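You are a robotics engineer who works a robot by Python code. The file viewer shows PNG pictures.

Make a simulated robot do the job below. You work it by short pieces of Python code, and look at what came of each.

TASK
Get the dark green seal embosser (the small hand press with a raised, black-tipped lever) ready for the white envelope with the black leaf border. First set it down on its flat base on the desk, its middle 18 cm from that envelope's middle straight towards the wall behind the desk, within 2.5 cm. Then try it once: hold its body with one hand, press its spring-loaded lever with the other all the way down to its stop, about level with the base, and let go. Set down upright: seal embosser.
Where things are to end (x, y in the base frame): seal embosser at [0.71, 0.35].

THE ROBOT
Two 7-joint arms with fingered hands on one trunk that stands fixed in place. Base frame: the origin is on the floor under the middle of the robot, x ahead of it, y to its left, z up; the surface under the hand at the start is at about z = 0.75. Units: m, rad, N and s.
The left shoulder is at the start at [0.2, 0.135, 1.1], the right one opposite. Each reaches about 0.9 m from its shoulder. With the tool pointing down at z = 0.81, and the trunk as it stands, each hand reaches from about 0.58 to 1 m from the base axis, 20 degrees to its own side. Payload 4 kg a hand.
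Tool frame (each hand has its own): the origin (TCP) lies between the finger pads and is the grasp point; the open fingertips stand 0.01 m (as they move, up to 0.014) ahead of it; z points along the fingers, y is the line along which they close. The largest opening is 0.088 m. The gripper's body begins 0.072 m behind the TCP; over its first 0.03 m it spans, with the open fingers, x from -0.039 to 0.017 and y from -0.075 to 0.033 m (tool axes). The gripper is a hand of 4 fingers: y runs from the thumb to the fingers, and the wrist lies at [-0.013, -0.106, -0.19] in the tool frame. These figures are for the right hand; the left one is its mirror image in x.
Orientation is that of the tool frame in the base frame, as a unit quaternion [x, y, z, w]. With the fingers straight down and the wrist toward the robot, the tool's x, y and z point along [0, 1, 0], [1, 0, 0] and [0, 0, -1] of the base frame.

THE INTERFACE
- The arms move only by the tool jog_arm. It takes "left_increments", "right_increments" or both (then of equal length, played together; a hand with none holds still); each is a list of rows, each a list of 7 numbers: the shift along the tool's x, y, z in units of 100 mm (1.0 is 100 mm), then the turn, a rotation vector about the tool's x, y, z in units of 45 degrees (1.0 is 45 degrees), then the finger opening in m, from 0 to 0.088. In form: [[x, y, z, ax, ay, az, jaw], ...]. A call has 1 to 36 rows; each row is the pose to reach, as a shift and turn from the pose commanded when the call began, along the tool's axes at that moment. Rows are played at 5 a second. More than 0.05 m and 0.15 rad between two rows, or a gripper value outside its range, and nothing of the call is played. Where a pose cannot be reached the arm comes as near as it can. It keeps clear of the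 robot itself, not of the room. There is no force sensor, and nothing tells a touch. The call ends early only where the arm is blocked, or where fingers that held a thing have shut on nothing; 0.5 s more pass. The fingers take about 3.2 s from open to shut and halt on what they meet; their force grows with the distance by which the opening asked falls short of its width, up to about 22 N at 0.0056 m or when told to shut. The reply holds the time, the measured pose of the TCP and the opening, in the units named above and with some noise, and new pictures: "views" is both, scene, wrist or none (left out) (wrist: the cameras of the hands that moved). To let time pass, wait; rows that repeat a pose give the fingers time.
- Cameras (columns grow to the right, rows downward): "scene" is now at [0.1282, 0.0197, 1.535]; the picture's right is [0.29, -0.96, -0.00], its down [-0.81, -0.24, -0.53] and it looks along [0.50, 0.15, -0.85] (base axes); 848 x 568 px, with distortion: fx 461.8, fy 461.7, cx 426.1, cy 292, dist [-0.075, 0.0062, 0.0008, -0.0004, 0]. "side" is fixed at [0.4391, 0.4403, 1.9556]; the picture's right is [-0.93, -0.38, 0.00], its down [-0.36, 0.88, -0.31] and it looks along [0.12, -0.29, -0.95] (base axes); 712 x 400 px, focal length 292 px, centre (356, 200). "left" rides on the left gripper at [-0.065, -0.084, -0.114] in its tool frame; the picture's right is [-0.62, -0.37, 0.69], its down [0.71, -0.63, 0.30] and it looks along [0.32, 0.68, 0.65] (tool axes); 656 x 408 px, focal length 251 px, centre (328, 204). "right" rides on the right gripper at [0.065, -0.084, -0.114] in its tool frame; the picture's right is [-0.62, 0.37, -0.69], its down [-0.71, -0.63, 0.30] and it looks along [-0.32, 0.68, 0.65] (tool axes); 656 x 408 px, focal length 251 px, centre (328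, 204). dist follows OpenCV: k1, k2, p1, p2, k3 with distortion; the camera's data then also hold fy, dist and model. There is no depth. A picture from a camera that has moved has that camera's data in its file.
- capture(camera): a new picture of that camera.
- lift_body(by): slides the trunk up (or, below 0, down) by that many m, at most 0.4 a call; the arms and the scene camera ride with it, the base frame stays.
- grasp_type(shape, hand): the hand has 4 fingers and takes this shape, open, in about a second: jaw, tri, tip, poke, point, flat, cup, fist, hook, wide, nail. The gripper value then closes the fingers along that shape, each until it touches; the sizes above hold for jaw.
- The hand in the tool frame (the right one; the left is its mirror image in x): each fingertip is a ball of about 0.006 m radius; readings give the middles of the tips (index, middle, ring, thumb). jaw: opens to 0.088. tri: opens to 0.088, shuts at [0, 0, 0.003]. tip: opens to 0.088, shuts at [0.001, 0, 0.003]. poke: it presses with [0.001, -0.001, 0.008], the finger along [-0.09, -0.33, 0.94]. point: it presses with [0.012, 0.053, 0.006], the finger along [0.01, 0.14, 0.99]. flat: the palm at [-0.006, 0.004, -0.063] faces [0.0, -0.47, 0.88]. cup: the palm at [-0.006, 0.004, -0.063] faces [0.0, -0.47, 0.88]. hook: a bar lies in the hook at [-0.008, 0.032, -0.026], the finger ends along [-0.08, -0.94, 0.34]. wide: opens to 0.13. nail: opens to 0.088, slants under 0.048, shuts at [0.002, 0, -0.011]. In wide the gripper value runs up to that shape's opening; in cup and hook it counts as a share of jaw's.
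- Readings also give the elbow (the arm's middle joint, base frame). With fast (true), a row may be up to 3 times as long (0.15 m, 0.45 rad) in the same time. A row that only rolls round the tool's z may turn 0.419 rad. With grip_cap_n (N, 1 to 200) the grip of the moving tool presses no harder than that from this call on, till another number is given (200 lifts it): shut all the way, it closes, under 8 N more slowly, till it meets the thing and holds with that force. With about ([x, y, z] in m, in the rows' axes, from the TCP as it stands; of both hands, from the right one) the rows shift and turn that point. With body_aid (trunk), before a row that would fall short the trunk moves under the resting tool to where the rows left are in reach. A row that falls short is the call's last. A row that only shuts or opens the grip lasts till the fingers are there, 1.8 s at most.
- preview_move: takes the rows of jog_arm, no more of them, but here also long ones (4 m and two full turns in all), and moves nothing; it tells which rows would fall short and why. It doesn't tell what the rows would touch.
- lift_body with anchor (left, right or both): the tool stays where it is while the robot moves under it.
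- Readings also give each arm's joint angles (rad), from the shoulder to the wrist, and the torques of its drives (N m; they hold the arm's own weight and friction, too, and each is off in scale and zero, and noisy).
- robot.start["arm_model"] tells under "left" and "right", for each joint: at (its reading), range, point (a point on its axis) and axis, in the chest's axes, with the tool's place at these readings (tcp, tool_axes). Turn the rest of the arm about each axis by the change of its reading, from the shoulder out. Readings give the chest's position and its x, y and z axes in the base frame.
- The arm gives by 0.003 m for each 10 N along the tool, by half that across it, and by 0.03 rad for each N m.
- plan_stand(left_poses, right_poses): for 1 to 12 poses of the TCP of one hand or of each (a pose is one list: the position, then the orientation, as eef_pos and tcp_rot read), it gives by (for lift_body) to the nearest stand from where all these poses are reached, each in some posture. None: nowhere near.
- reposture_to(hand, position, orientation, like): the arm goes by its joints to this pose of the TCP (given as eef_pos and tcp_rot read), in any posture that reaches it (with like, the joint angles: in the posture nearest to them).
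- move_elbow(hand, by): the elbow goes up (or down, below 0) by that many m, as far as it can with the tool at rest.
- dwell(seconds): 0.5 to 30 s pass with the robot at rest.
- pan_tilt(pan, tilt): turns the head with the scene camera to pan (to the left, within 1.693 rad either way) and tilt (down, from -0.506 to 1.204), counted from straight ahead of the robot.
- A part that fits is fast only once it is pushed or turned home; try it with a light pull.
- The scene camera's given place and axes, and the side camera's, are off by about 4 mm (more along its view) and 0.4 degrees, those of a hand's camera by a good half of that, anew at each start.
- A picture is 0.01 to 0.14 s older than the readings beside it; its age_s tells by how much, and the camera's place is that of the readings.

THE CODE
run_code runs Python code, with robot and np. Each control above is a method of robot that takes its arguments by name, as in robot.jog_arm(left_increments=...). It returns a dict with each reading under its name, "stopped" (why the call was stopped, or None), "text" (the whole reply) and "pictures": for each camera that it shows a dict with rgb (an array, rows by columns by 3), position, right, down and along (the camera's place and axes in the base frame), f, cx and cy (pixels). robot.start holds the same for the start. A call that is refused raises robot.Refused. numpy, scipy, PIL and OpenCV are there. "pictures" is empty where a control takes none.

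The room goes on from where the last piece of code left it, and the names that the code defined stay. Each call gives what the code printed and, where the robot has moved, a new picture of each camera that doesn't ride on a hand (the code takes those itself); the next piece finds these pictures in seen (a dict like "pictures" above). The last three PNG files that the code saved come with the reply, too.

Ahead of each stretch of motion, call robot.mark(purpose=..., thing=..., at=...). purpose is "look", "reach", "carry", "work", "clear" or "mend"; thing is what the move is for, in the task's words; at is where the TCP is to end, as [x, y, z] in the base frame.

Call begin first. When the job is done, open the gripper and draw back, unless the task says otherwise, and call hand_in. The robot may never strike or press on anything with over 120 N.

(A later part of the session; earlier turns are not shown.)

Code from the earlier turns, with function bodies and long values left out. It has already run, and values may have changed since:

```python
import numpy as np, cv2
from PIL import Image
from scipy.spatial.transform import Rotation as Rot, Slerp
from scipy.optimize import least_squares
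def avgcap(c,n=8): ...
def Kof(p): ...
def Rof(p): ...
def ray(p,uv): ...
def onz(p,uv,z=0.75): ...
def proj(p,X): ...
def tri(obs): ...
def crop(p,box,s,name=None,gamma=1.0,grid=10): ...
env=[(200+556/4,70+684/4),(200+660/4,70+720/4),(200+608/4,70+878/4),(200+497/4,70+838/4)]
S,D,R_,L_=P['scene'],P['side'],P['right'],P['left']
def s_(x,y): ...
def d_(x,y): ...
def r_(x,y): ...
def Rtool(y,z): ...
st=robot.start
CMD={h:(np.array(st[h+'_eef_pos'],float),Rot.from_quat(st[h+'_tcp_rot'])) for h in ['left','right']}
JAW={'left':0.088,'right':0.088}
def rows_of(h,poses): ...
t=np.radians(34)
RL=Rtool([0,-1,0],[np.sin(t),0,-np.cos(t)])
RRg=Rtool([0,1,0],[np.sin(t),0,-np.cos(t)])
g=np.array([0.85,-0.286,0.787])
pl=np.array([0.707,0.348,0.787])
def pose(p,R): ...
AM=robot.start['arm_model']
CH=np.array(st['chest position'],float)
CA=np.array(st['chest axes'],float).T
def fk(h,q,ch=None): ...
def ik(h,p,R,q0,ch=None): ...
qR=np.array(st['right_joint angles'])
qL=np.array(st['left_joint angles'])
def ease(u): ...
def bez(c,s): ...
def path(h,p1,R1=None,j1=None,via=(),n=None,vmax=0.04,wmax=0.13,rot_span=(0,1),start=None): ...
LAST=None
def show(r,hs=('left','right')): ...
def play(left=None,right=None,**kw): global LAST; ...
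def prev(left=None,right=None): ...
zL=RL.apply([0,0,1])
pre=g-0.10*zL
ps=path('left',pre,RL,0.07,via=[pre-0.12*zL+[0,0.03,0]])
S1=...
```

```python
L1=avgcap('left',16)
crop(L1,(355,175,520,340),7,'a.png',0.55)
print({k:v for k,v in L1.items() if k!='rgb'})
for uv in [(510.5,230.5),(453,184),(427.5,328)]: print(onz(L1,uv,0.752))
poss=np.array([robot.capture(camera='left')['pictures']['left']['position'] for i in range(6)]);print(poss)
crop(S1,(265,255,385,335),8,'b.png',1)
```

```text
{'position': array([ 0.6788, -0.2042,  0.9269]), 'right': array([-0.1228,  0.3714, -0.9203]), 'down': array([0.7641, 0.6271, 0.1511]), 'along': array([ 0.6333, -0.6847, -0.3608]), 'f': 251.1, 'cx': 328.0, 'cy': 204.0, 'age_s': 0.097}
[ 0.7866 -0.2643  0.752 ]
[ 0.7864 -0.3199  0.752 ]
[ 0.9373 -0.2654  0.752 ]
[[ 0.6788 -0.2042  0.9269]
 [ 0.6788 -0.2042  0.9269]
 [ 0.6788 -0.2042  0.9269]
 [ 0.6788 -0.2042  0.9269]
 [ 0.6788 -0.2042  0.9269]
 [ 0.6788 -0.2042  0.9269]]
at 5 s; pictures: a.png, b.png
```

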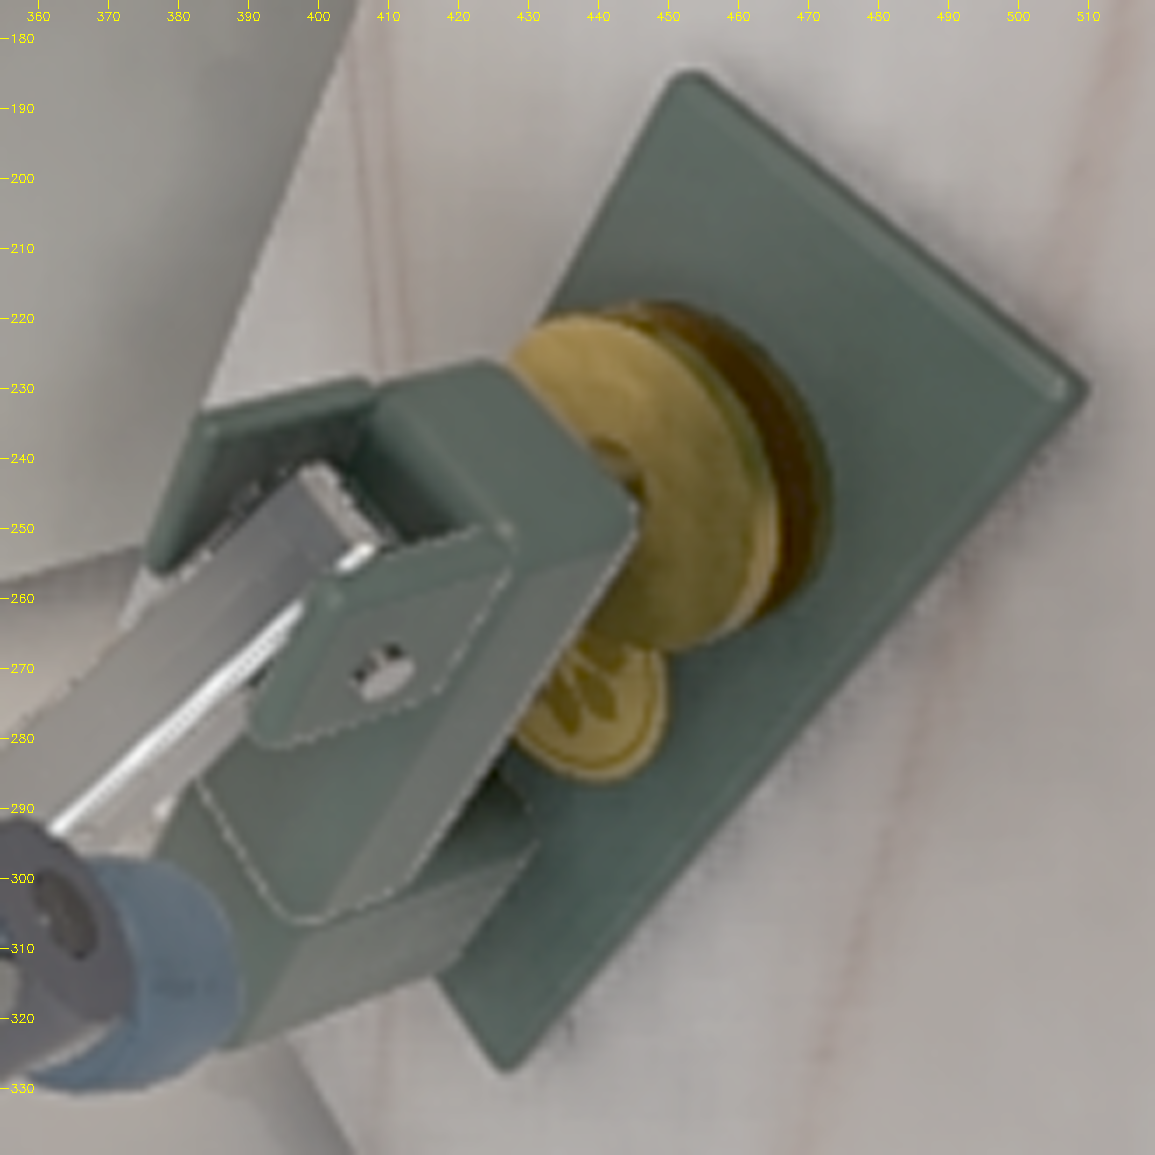

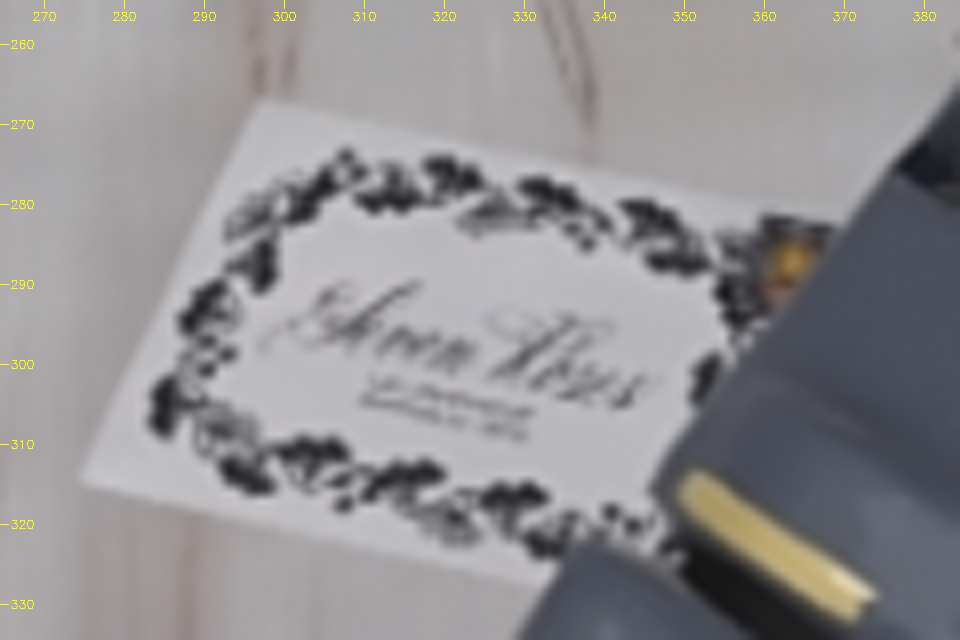

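```python
def l_(x,y): return (L1,(355+x/7-.5,175+y/7-.5))
names=dict(cx=.857,cy=-.289,cz=.75,yaw=0,Lb=.148,Wb=.054,xn=-.055,w=.022,zb=.03,zt=.05,xc=.04,tb=.004,xk0=-.052,xk1=-.025,wk=.011,zk=.07,xp=-.037,wp=.015,zp=.06,xt=.053,ztip=.125,wg=.012,xg=.012,zg=.095,xe=.072)
keys=list(names)
def model(m):
    return [
    ((-m['Lb']/2,m['Wb']/2,.001),[s_(180,915),d_(648,668),r_(124,600),l_(1095,388),(L_,(520+880/7-.5,108/7-.5))]),
    ((-m['Lb']/2,-m['Wb']/2,.002),[s_(441,980),d_(714,525),r_(318,802),l_(688,62)]),
    ((m['Lb']/2,m['Wb']/2,.002),[s_(212,398),d_(192,503),r_(522,302),l_(505,1080),(L_,(520+125/7-.5,32/7-.5))]),
    ((m['Lb']/2,-m['Wb']/2,.003),[r_(670,480)]),
    ((m['xn'],m['w']/2,m['zb']),[l_(643,517),s_(318,765)]),
    ((m['xn'],-m['w']/2,m['zb']),[l_(494,355),r_(418,622)]),
    ((m['xn'],m['w']/2,m['zt']),[l_(510,545)]),
    ((m['xn'],-m['w']/2,m['zt']),[l_(372,388)]),
    ((m['xc'],m['w']/2,m['zt']),[l_(300,928)]),
    ((m['xc'],m['w']/2,m['zb']),[l_(405,885)]),
    ((m['xc'],m['w']/2,m['tb']),[l_(542,835)]),
    ((m['xe'],m['w']/2,m['tb']),[l_(440,975)]),
    ((m['xe'],m['w']/2,m['zt']),[l_(228,1053),s_(360,305)]),
    ((m['xk0'],m['wk'],m['zk']),[l_(328,595)]),
    ((m['xk0'],-m['wk'],m['zk']),[l_(205,420)]),
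    ((m['xk1'],m['wk'],m['zk']),[l_(258,742)]),
    ((m['xk1'],-m['wk'],m['zk']),[l_(150,570)]),
    ((m['xp'],m['wp'],m['zp']),[l_(386,676),s_(366,614),d_(535,470),r_(426,414)]),
    ((m['xp'],-m['wp'],m['zp']),[r_(533,538)]),
    ((m['xt'],m['wg'],m['ztip']),[s_(512,88),d_(225,212),r_(838,84),(L1,(315,349))]),
    ((m['xt'],-m['wg'],m['ztip']),[s_(640,115),d_(262,153),r_(915,182)]),
    ((m['xg'],m['wg'],m['zg']),[s_(450,345),d_(372,332),r_(652,245)]),
    ((m['xg'],-m['wg'],m['zg']),[s_(578,374),d_(413,268),r_(738,342)]),
    ]
cams=[S,D,R_,L_,L1];sig=[(.004,.007),(.004,.007),(.0025,.005),(.0025,.005),(.0025,.005)]
def adj(p,d):
    q=dict(p);M=Rof(p);q['position']=p['position']+M.T@d[:3]
    M2=Rot.from_rotvec(d[3:]).as_matrix()@M;q['right'],q['down'],q['along']=M2;return q
def res(x):
    m=dict(zip(keys,x));dc=x[len(keys):].reshape(-1,6);cc={id(c):adj(c,d) for c,d in zip(cams,dc)}
    Ry=Rot.from_euler('z',m['yaw']);o=np.array([m['cx'],m['cy'],m['cz']]);out=[]
    for X,obs in model(m):
        W=o+Ry.apply(X)
        for p,uv in obs: out+=list((proj(cc[id(p)],W)[0]-uv)/0.7)
    for d,s in zip(dc,sig): out+=list(d[:3]/s[0])+list(d[3:]/s[1])
    out+=list((dc[3]-dc[4])/np.array([.001]*3+[.003]*3))
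    out+=[(m['cz']-.75)/.004,(m['tb']-.004)/.002]
    return np.array(out)
sol=least_squares(res,np.r_[list(names.values()),np.zeros(30)],x_scale=0.01,loss='soft_l1')
M=dict(zip(keys,sol.x));sd=np.sqrt(np.diag(np.linalg.inv(sol.jac.T@sol.jac)))
for k,v,s in zip(keys,sol.x,sd): print(k,round(v,4),'+-',round(s,4))
DC=sol.x[len(keys):].reshape(-1,6);print(DC,np.abs(sol.fun).max(),sol.fun.std())
Sa=adj(S1,DC[0]);Da=adj(D,DC[1])
print('env scene',onz(Sa,(297,266.3)),onz(Sa,(274.3,314.3)),onz(S1,(297,266.3)),onz(S1,(274.3,314.3)))
E=np.array([onz(Da,(u-.5,v-.5)) for u,v in env]);print(E,E.mean(0))
```

```text
cx 0.858 +- 0.0023
cy -0.288 +- 0.0018
cz 0.7509 +- 0.0026
yaw -0.0017 +- 0.0045
Lb 0.1495 +- 0.0013
Wb 0.0546 +- 0.0007
xn -0.0479 +- 0.001
w 0.0248 +- 0.0006
zb 0.0305 +- 0.001
zt 0.0479 +- 0.001
xc 0.0277 +- 0.0013
tb 0.0069 +- 0.0013
xk0 -0.0491 +- 0.0011
xk1 -0.024 +- 0.0011
wk 0.0118 +- 0.0003
zk 0.0714 +- 0.001
xp -0.0366 +- 0.0019
wp 0.0153 +- 0.0008
zp 0.0622 +- 0.0017
xt 0.0551 +- 0.0018
ztip 0.1249 +- 0.0015
wg 0.0125 +- 0.0005
xg 0.0106 +- 0.0024
zg 0.0958 +- 0.0022
xe 0.066 +- 0.0018
[[ 0.0005 -0.0025 -0.0002 -0.0056 -0.0013  0.004 ]
 [-0.0003  0.0009 -0.0001  0.0033  0.0005  0.0016]
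 [ 0.0012  0.0013  0.0009  0.002  -0.004  -0.0014]
 [ 0.0025  0.0005 -0.0025 -0.0009 -0.0029  0.0002]
 [ 0.0026  0.0007 -0.0025 -0.0004 -0.0021 -0.0001]] 2.0913039247122764 0.5128587905688677
env scene [0.5842 0.4375 0.75  ] [0.4659 0.4307 0.75  ] [0.5761 0.4354 0.75  ] [0.4587 0.4293 0.75  ]
[[0.5867 0.2729 0.75  ]
 [0.473  0.2665 0.75  ]
 [0.4628 0.4303 0.75  ]
 [0.5799 0.4371 0.75  ]] [0.5256 0.3517 0.75  ]
at 5 s; pictures: none, as the robot has not moved
```

```python
pT=np.array(LAST['left_eef_pos']);RT=Rot.from_quat(LAST['left_tcp_rot'])
L1a=adj(L1,DC[4])
def ontool(p,uv,x=0):
    o,v=ray(p,uv);o=RT.inv().apply(o-pT);v=RT.inv().apply(v);return o+v*(x-o[0])/v[0]
for n,uv in dict(bulge=(272,262),inner=(292,240),outer=(255,302),base=(228,245),joint=(312,300),tip=(374,314),crotch=(222,220)).items(): print(n,ontool(L1,uv),ontool(L1a,uv))
a=crop(L1,(200,150,420,360),5,None,0.6)
for cam,col in [(L1,(255,0,0)),(L1a,(0,255,0))]:
    for u,v in proj(cam,pT+RT.apply(LAST['left_fingertips'])):
        cv2.circle(a,(int((u-200+.5)*5),int((v-150+.5)*5)),4,col,-1)
Image.fromarray(a).save('a.png')
```

```text
bulge [ 0.     -0.0193 -0.0555] [ 0.     -0.0204 -0.0531]
inner [ 0.     -0.0024 -0.0394] [ 0.     -0.0029 -0.0364]
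outer [ 0.     -0.0381 -0.0669] [ 0.     -0.0398 -0.0649]
base [ 0.     -0.0149 -0.0738] [ 0.     -0.0158 -0.0719]
joint [ 0.     -0.0357 -0.0408] [ 0.     -0.0374 -0.0379]
tip [ 0.     -0.041  -0.0024] [ 0.     -0.0428  0.0019]
crotch [ 0.     -0.0016 -0.0749] [ 0.     -0.0021 -0.0731]
at 5 s; pictures: a.png
```

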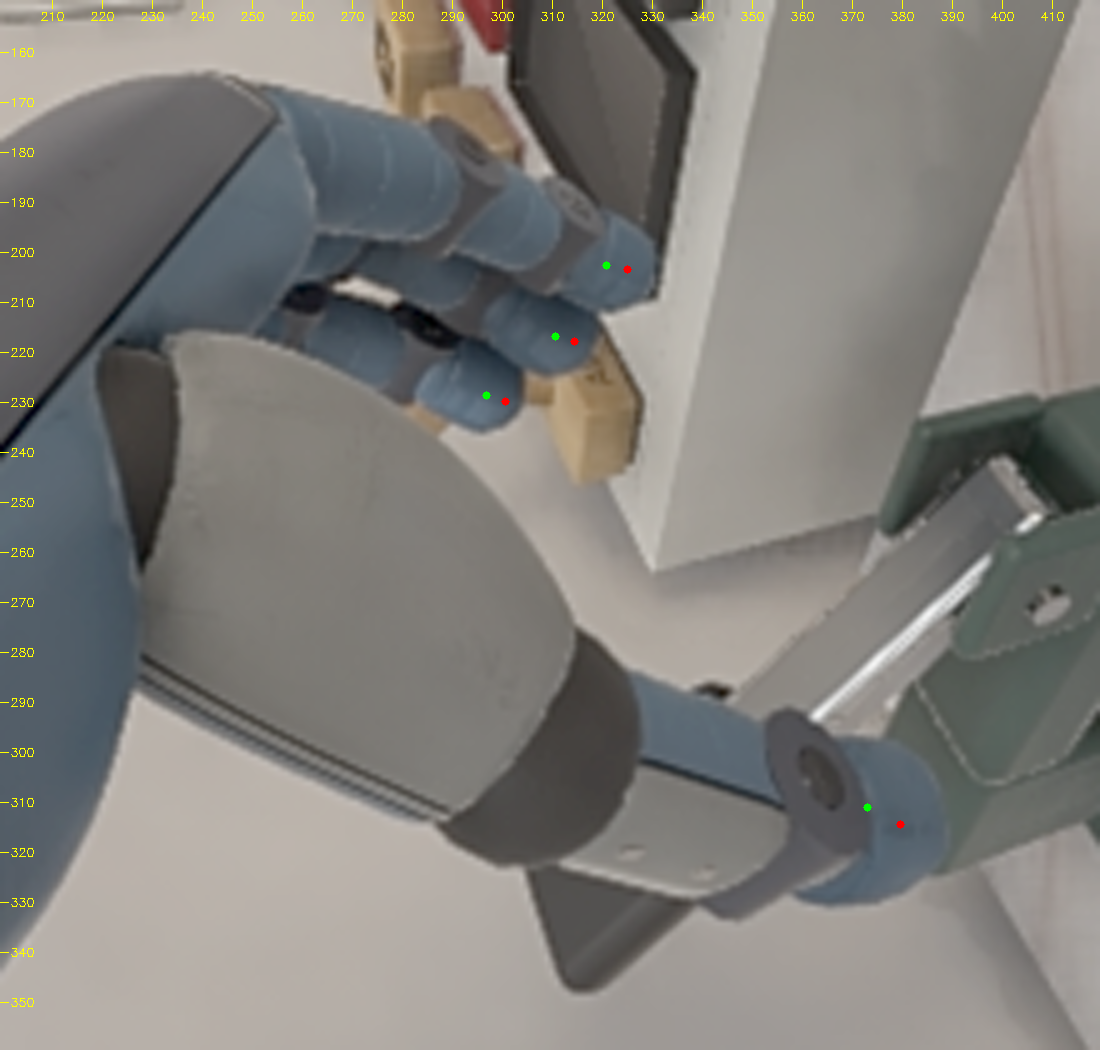

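```python
a=crop(L_,(200,150,420,360),3,None,0.6,grid=20);b=crop(L1,(200,150,420,360),3,None,0.6,grid=20)
Image.fromarray(np.hstack([a,b])).save('a.png')
crop(D,(395,30,470,90),12,'b.png',0.7)
R1=avgcap('right');crop(R1,(130,20,350,200),5,'c.png',0.7)
```

```text
at 5 s; pictures: a.png, b.png, c.png
```

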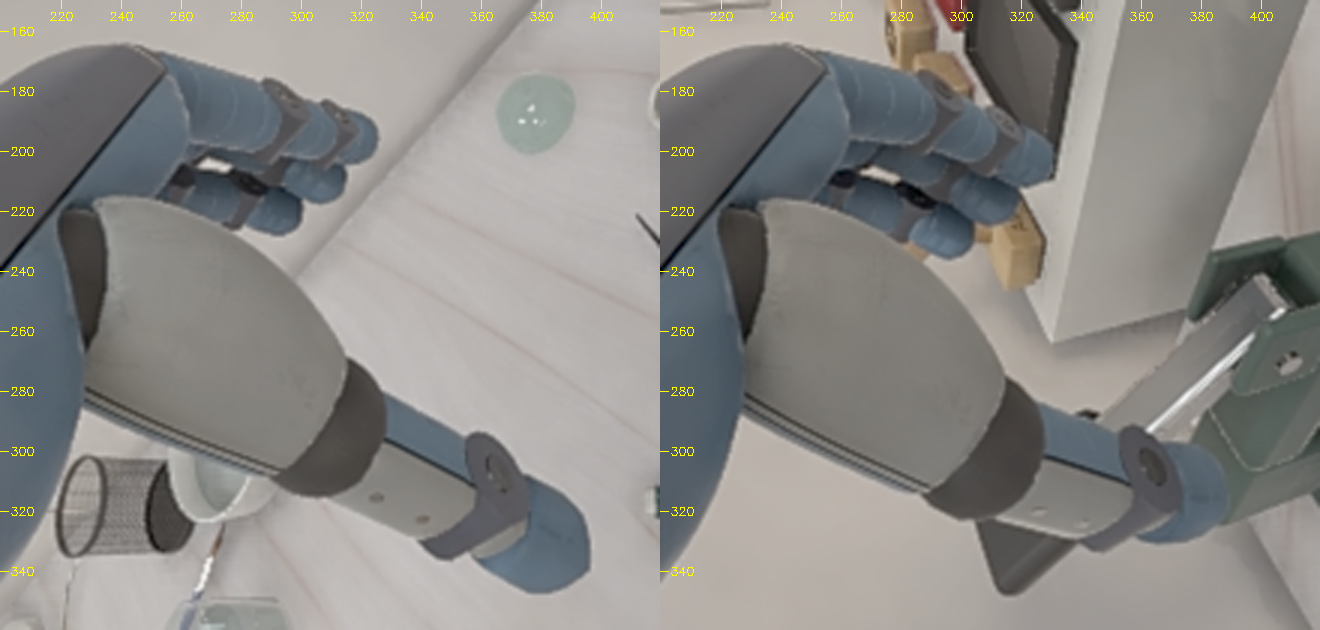

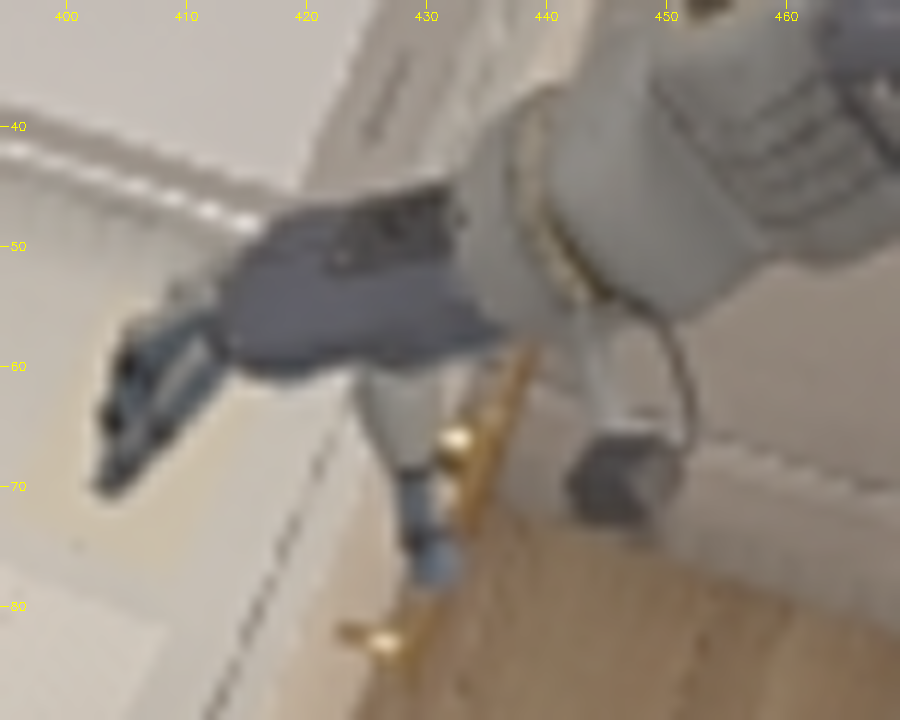

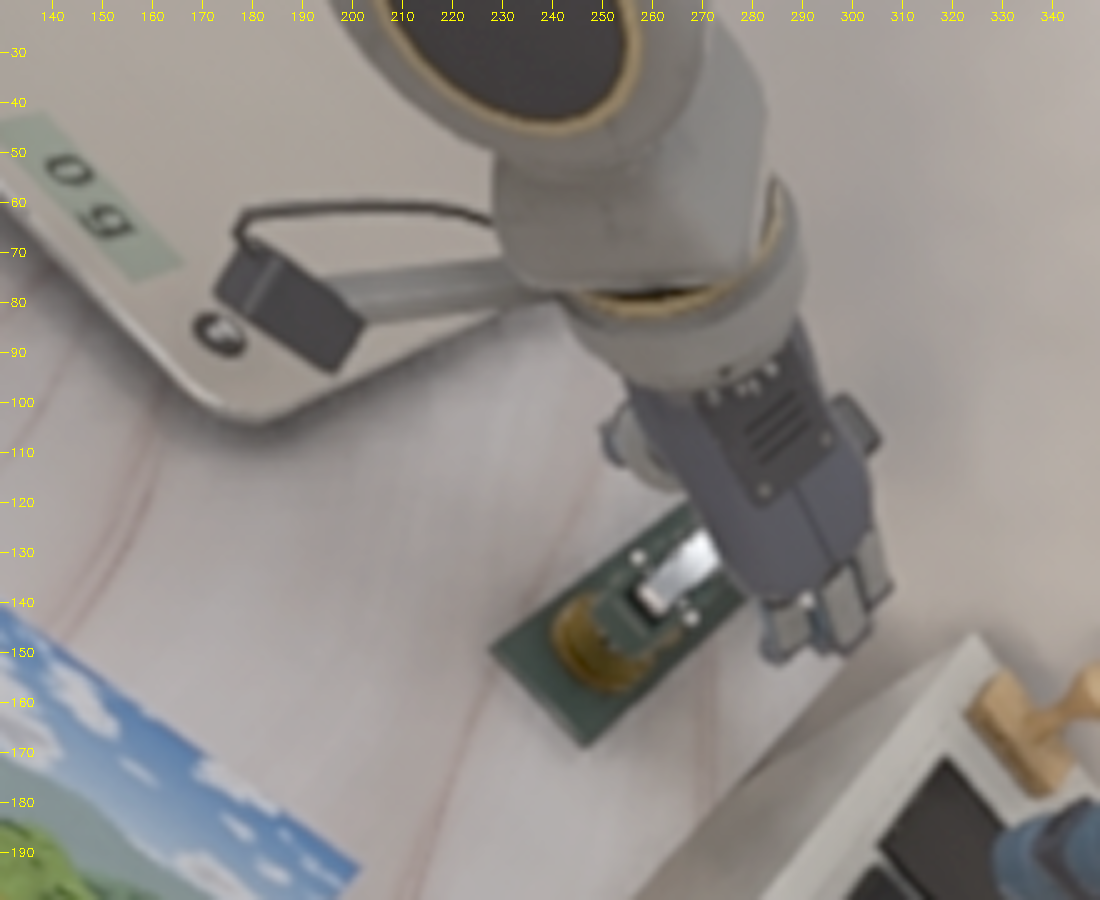

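```python
def RLeft(tilt,roll,yaw=0):
    t=np.radians(tilt)
    return Rot.from_euler('z',yaw,degrees=True)*Rtool([0,-1,0],[np.sin(t),0,-np.cos(t)])*Rot.from_euler('x',-roll,degrees=True)
RG=RLeft(25,6);G=np.array([0.8605,-0.2885,0.792])
ps=path('left',G,RG,0.052,vmax=0.02)
if prev(left=ps):
    robot.mark(purpose='reach',thing='seal embosser',at=list(map(float,G)))
    r=play(left=ps)
def boxes(m=M,ang=34.4):
    B=[]
    def box(x0,x1,w,z0,z1): return np.array([[x,y,z] for x in (x0,x1) for y in (-w,w) for z in (z0,z1)])
    B+=[box(-m['Lb']/2,m['Lb']/2,m['Wb']/2,0,.004),box(m['xn'],m['xc'],m['w']/2,m['zb'],m['zt']),box(m['xc'],m['xe'],m['w']/2,m['tb'],m['zt']),box(m['xk0'],m['xk1'],m['wk'],m['zt'],m['zk'])]
    Rl=Rot.from_euler('y',-ang,degrees=True);pv=np.array([m['xp'],0,m['zp']])
    B+=[pv+Rl.apply(box(-.006,.058,.008,-.003,.003)),pv+Rl.apply(box(.058,.111,.0125,-.005,.005))]
    return B
def overlay(p,o,Ro,box,s,name,ang=34.4,gamma=.6,extra=None):
    a=crop(p,box,s,None,gamma,grid=20)
    for b in boxes(M,ang):
        uv=(proj(p,o+Ro.apply(b))-box[:2]+.5)*s
        for i in range(8):
            for k in (1,2,4):
                if not i&k: cv2.line(a,tuple(map(int,uv[i])),tuple(map(int,uv[i|k])),(255,60,60),1)
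    if extra is not None:
        for q in (proj(p,extra)-box[:2]+.5)*s: cv2.circle(a,tuple(map(int,q)),3,(0,255,0),-1)
    if name: Image.fromarray(a).save(name)
    return a
def tipsW(h,r=None):
    r=LAST if r is None else r
    return np.array(r[h+'_eef_pos'])+Rot.from_quat(r[h+'_tcp_rot']).apply(r[h+'_fingertips'])
O0=np.array([M['cx'],M['cy'],M['cz']]);RO0=Rot.from_euler('z',M['yaw'])
L2=avgcap('left')
overlay(adj(L2,DC[4]),O0,RO0,(190,120,490,380),4,'a.png',extra=tipsW('left'))
print(tipsW('left')-O0)
```

```text
every row is in reach
left fingertips at the last pose, as now bent (base frame): [[0.856, -0.33, 0.79], [0.869, -0.33, 0.796], [0.88, -0.329, 0.805], [0.864, -0.248, 0.786]]
t 7.2 stopped None
left pos [0.8624, -0.2876, 0.7901] err [ 0.0019  0.0009 -0.0019] roterr [-0.0015 -0.0017 -0.0016] w 0.0525
  tips [[-0.005, 0.0326, 0.0027], [0.0087, 0.0331, 0.0029], [0.0235, 0.0326, -0.0003], [0.0, -0.034, 0.0021]] 
  q [-0.281, 1.723, 1.243, 0.396, -0.684, 0.613, -1.477] tau [-0.88, -22.13, 3.68, -1.46, 0.31, -0.42, 0.01] elbow [0.5307, 0.0016, 1.0339]
[[-0.0005 -0.0323  0.0377]
 [ 0.012  -0.0328  0.0434]
 [ 0.0241 -0.032   0.0525]
 [ 0.0069  0.034   0.034 ]]
at 7 s; pictures: scene, side, a.png
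```

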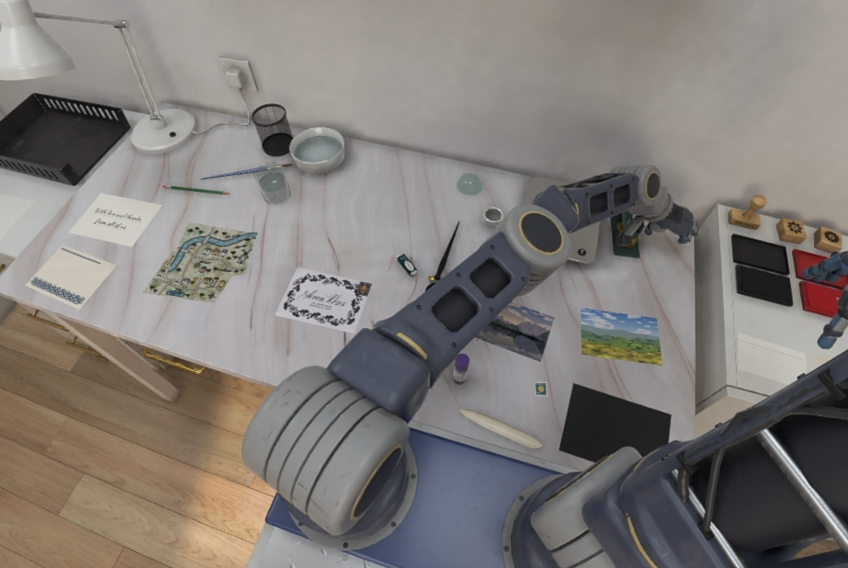

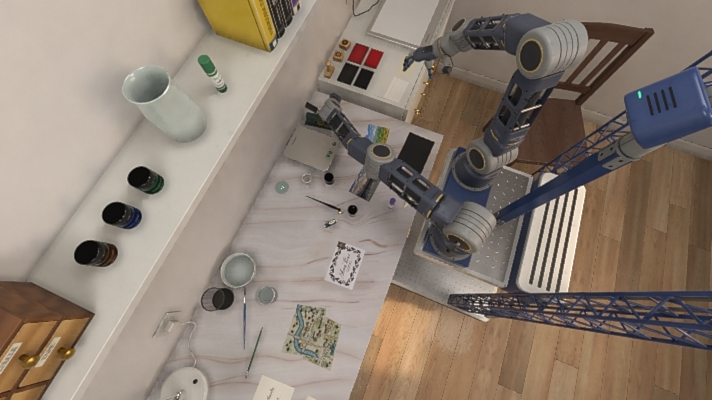

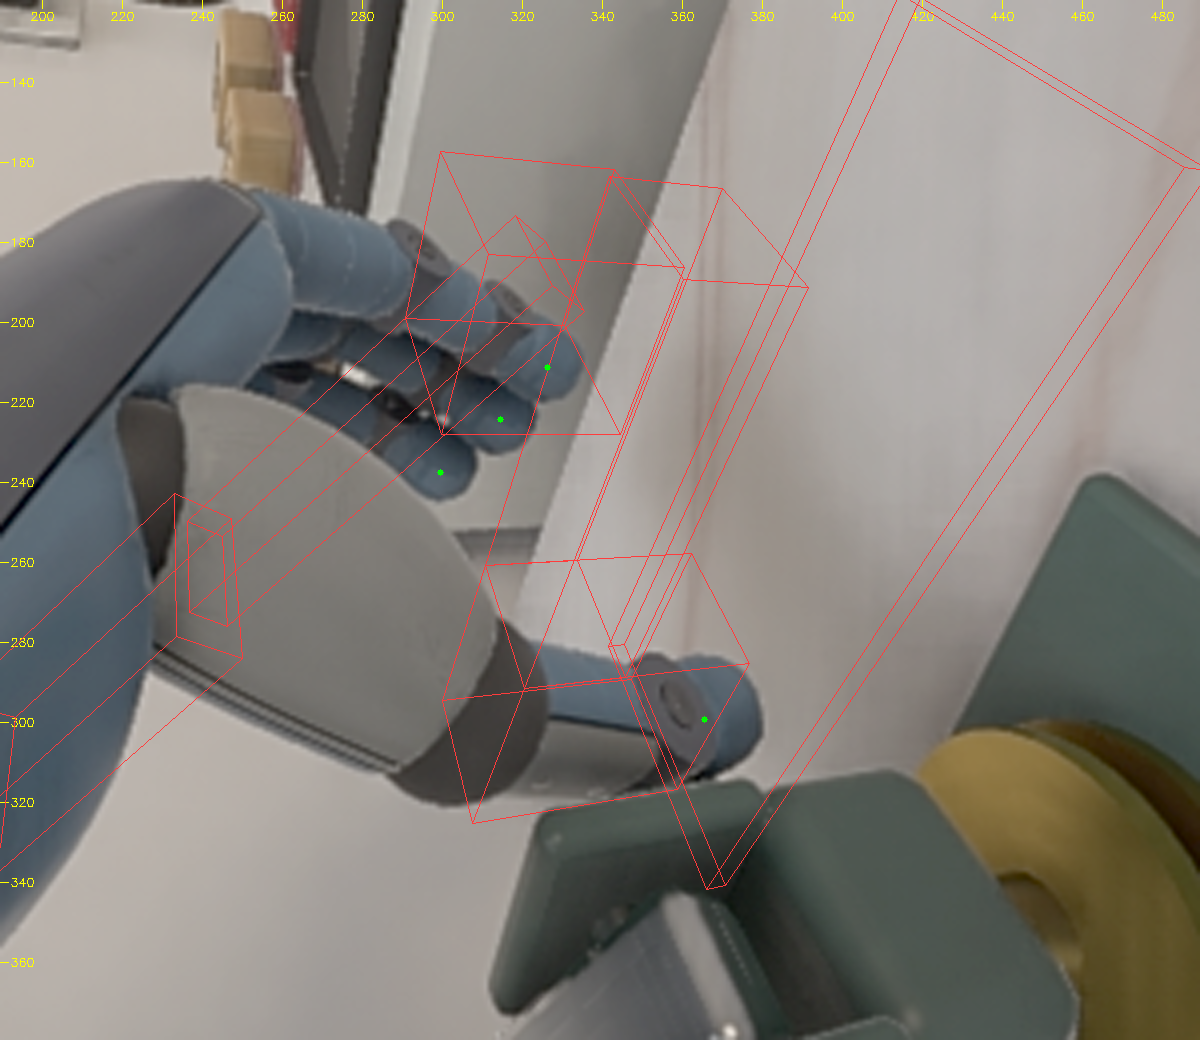

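```python
print(LAST['text'])
print(np.array(rows_of('left',ps)).round(3))
S2=avgcap('scene');D2=avgcap('side');R2=avgcap('right')
a=crop(S,(500,150,720,300),5,None,0.7,grid=20);b=crop(S2,(500,150,720,300),5,None,0.7,grid=20)
Image.fromarray(np.vstack([a,b])).save('a.png')
crop(R2,(80,0,340,190),5,'b.png',0.7,grid=20)
crop(L2,(0,0,656,408),2,'c.png',0.7,grid=50)
```

```text
time_s: 7.2
left_eef_pos: [0.8624, -0.2876, 0.7901]
left_tcp_rot: [0.975, -0.012, 0.217, 0.052]
left_grip_width: 0.0525
left_shape: jaw
left_fingertips: [[-0.005, 0.0326, 0.0027], [0.0087, 0.0331, 0.0029], [0.0235, 0.0326, -0.0003], [0.0, -0.034, 0.0021]]
left_joint angles: [-0.281, 1.723, 1.243, 0.396, -0.684, 0.613, -1.477]
left_joint torques: [-0.88, -22.13, 3.68, -1.46, 0.31, -0.42, 0.01]
left_elbow: [0.5307, 0.0016, 1.0339]
right_eef_pos: [0.5245, -0.3628, 1.0775]
right_tcp_rot: [0.707, 0.707, -0.001, -0.001]
right_grip_width: 0.0879
right_shape: jaw
right_fingertips: [[0.0049, 0.0495, 0.0019], [-0.0093, 0.0496, 0.0027], [-0.0226, 0.0502, -0.0003], [-0.0001, -0.0505, 0.0008]]
right_joint angles: [0.724, 0.072, -0.115, 2.238, 0.958, 0.588, -1.592]
right_joint torques: [0.65, -6.62, 0.14, -6.01, 0.31, 0.2, -0.01]
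right_elbow: [0.243, -0.1776, 1.4571]
left joints allow a turn about the tool's z of: [0.0, -1.222]
trunk travel left (down, up): [-0.555, 0.215]
chest position: [0.2018, 0.0001, 1.0992]
chest axes: [[1.0, 0.0002, -0.0016], [-0.0002, 1.0, 0.0004], [0.0016, -0.0004, 1.0]]
head pan, tilt: [0.291, 1.016]
[[-0.261  0.075 -0.942  0.127  0.191  0.01   0.069]
 [-0.23   0.066 -0.83   0.112  0.169  0.009  0.067]
 [-0.186  0.054 -0.673  0.091  0.137  0.007  0.064]
 [-0.136  0.039 -0.492  0.067  0.1    0.005  0.061]
 [-0.086  0.025 -0.311  0.042  0.063  0.003  0.058]
 [-0.043  0.012 -0.154  0.021  0.031  0.002  0.055]
 [-0.012  0.003 -0.042  0.006  0.009  0.     0.053]
 [ 0.     0.     0.     0.     0.     0.     0.052]]
at 7 s; pictures: a.png, b.png, c.png
```

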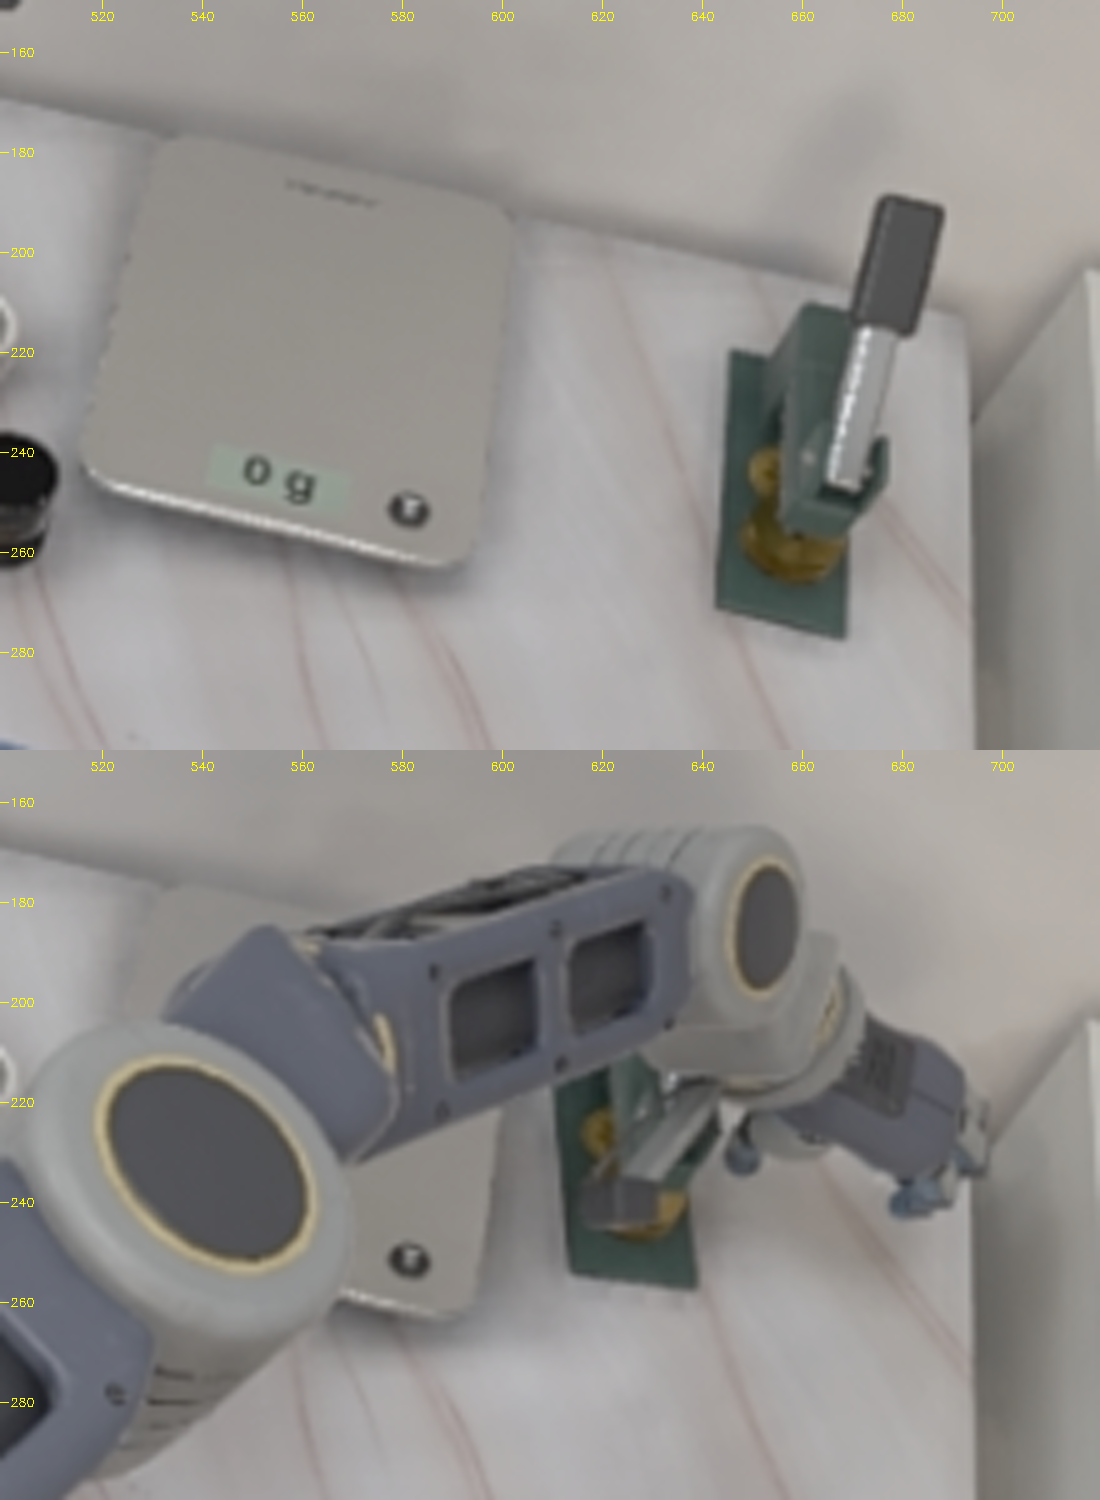

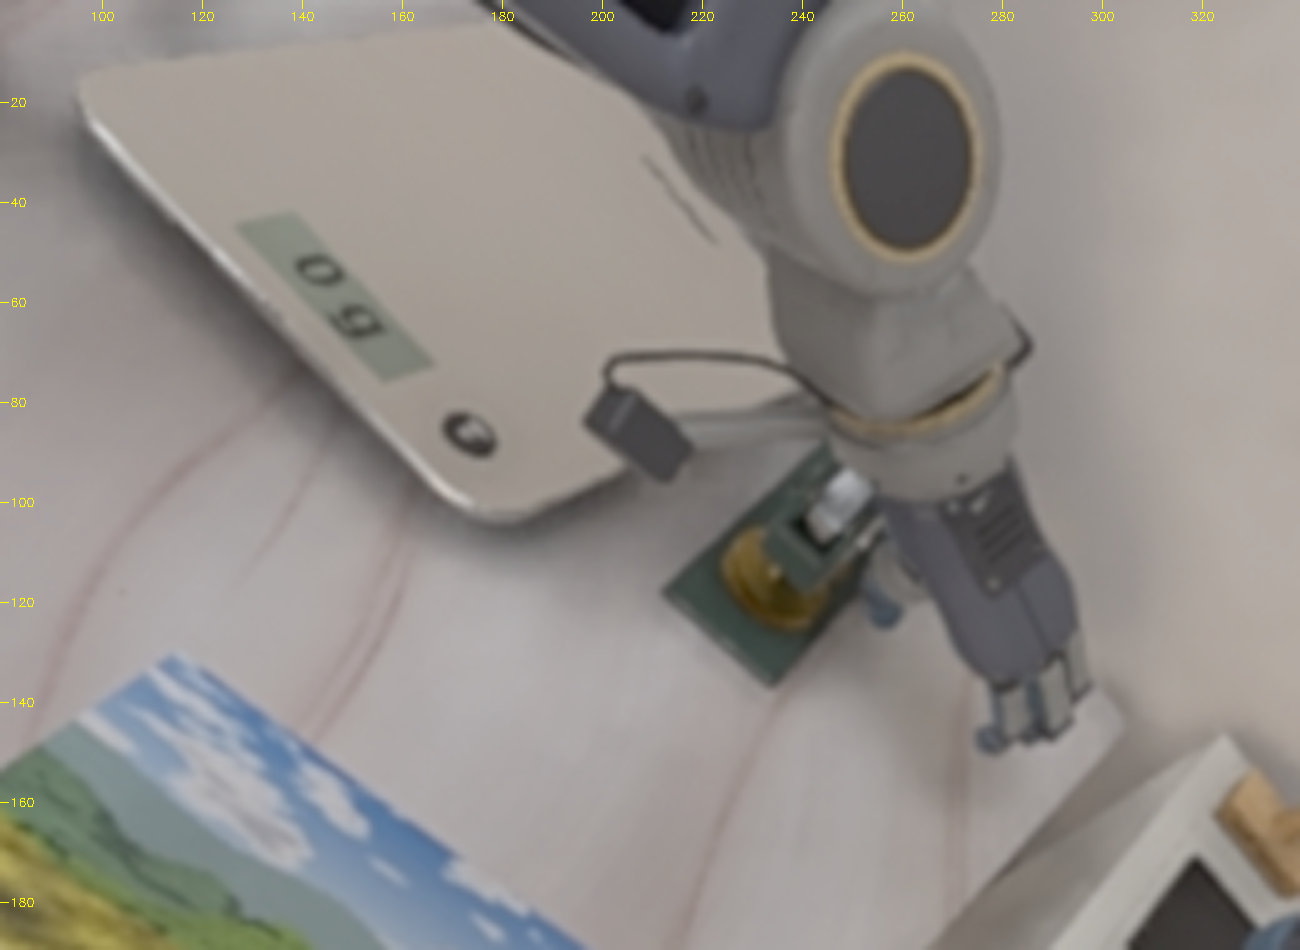

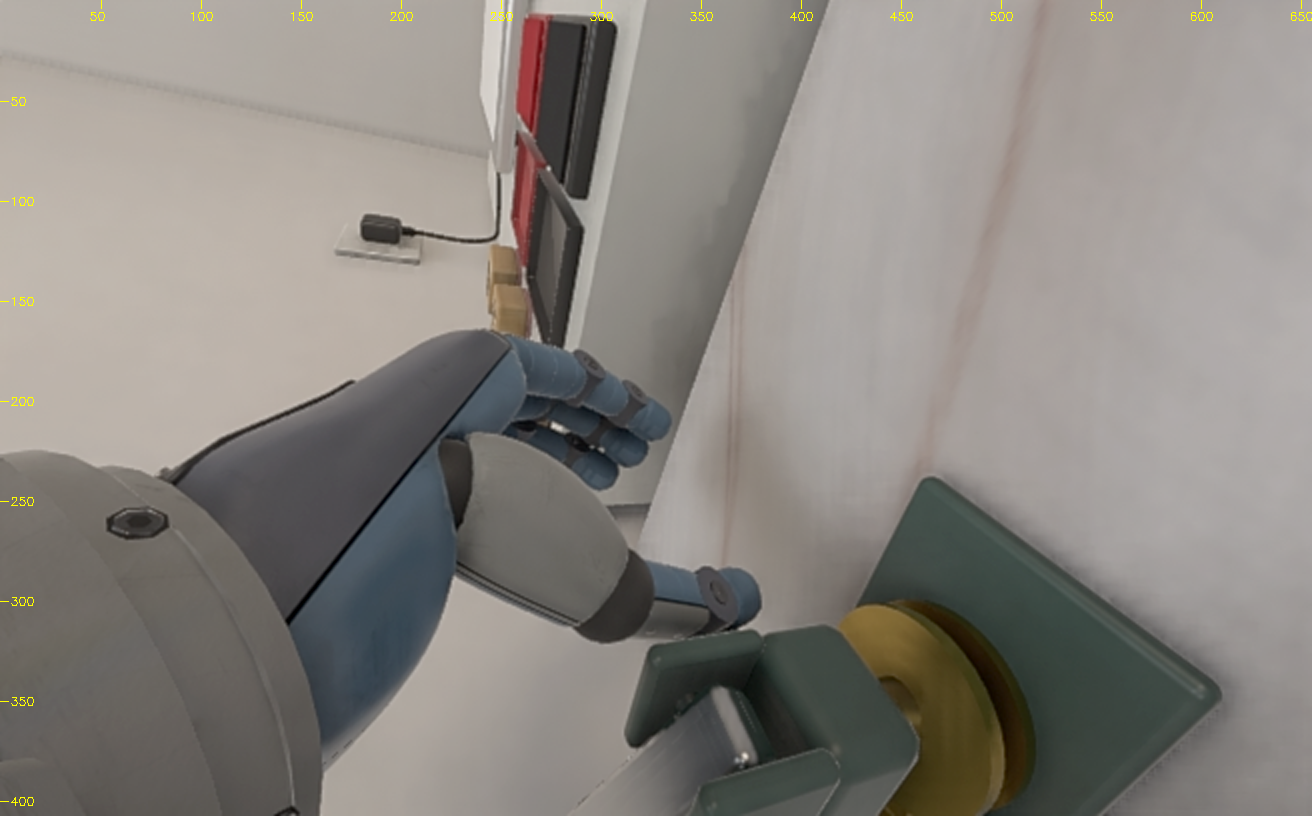

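```python
def fitpose(obs,x0,full=False):
    def mk(x): return x[:3],(Rot.from_euler('z',x[3])*Rot.from_rotvec([x[4],x[5],0]) if full else Rot.from_euler('z',x[3]))
    def f(x):
        o,Ro=mk(x)
        return np.concatenate([(proj(p,o+Ro.apply(X))[0]-uv)*w for X,p,uv,w in obs])
    s=least_squares(f,np.r_[x0,[0,0]] if full else x0,x_scale=.01)
    print('fit',s.x,'res',np.abs(s.fun).max().round(2));return mk(s.x)
m=M
KP=dict(bnl=(-m['Lb']/2,m['Wb']/2,.001),bnr=(-m['Lb']/2,-m['Wb']/2,.002),bfl=(m['Lb']/2,m['Wb']/2,.002),bfr=(m['Lb']/2,-m['Wb']/2,.002),
 nbl=(m['xn'],m['w']/2,m['zb']),nbr=(m['xn'],-m['w']/2,m['zb']),ntl=(m['xn'],m['w']/2,m['zt']),ntr=(m['xn'],-m['w']/2,m['zt']),
 k0l=(m['xk0'],m['wk'],m['zk']),k0r=(m['xk0'],-m['wk'],m['zk']),k1l=(m['xk1'],m['wk'],m['zk']),k1r=(m['xk1'],-m['wk'],m['zk']),pinl=(m['xp'],m['wp'],m['zp']),pinr=(m['xp'],-m['wp'],m['zp']))
L2a=adj(L2,DC[4])
obs=[(KP[k],L2a,(x/2-.5,y/2-.5),1) for k,(x,y) in dict(bnl=(1228,692),bnr=(926,472),nbl=(922,742),nbr=(832,624),ntl=(842,760),ntr=(760,632),k0l=(700,787),k0r=(650,648),k1r=(626,746)).items()]
O1,RO1=fitpose(obs,[.87,-.22,.751,.1])
S2a=adj(S2,DC[0]);R2a=adj(R2,DC[2])
print(O1+RO1.apply([KP['bnl'],KP['bnr']]))
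print(onz(S2a,(500+568/5-.5,150+(1275-750)/5-.5),.752),onz(S2a,(500+698/5-.5,150+(1290-750)/5-.5),.752))
print(onz(R2a,(80+661/5-.5,592/5-.5),.752),onz(R2a,(80+772/5-.5,689/5-.5),.752))
overlay(L2a,O1,RO1,(250,200,656,408),3,'a.png')
overlay(R2a,O1,RO1,(190,40,320,160),7,'b.png')
overlay(adj(D2,DC[1]),O1,RO1,(290,85,360,145),12,'c.png')
```

```text
fit [ 0.8859 -0.2123  0.7506  0.155 ] res 5.38
[[ 0.8078 -0.1968  0.7516]
 [ 0.8162 -0.2508  0.7526]]
[ 0.8092 -0.1955  0.752 ] [ 0.8182 -0.251   0.752 ]
[ 0.8103 -0.1969  0.752 ] [ 0.8184 -0.2502  0.752 ]
at 7 s; pictures: a.png, b.png, c.png
```

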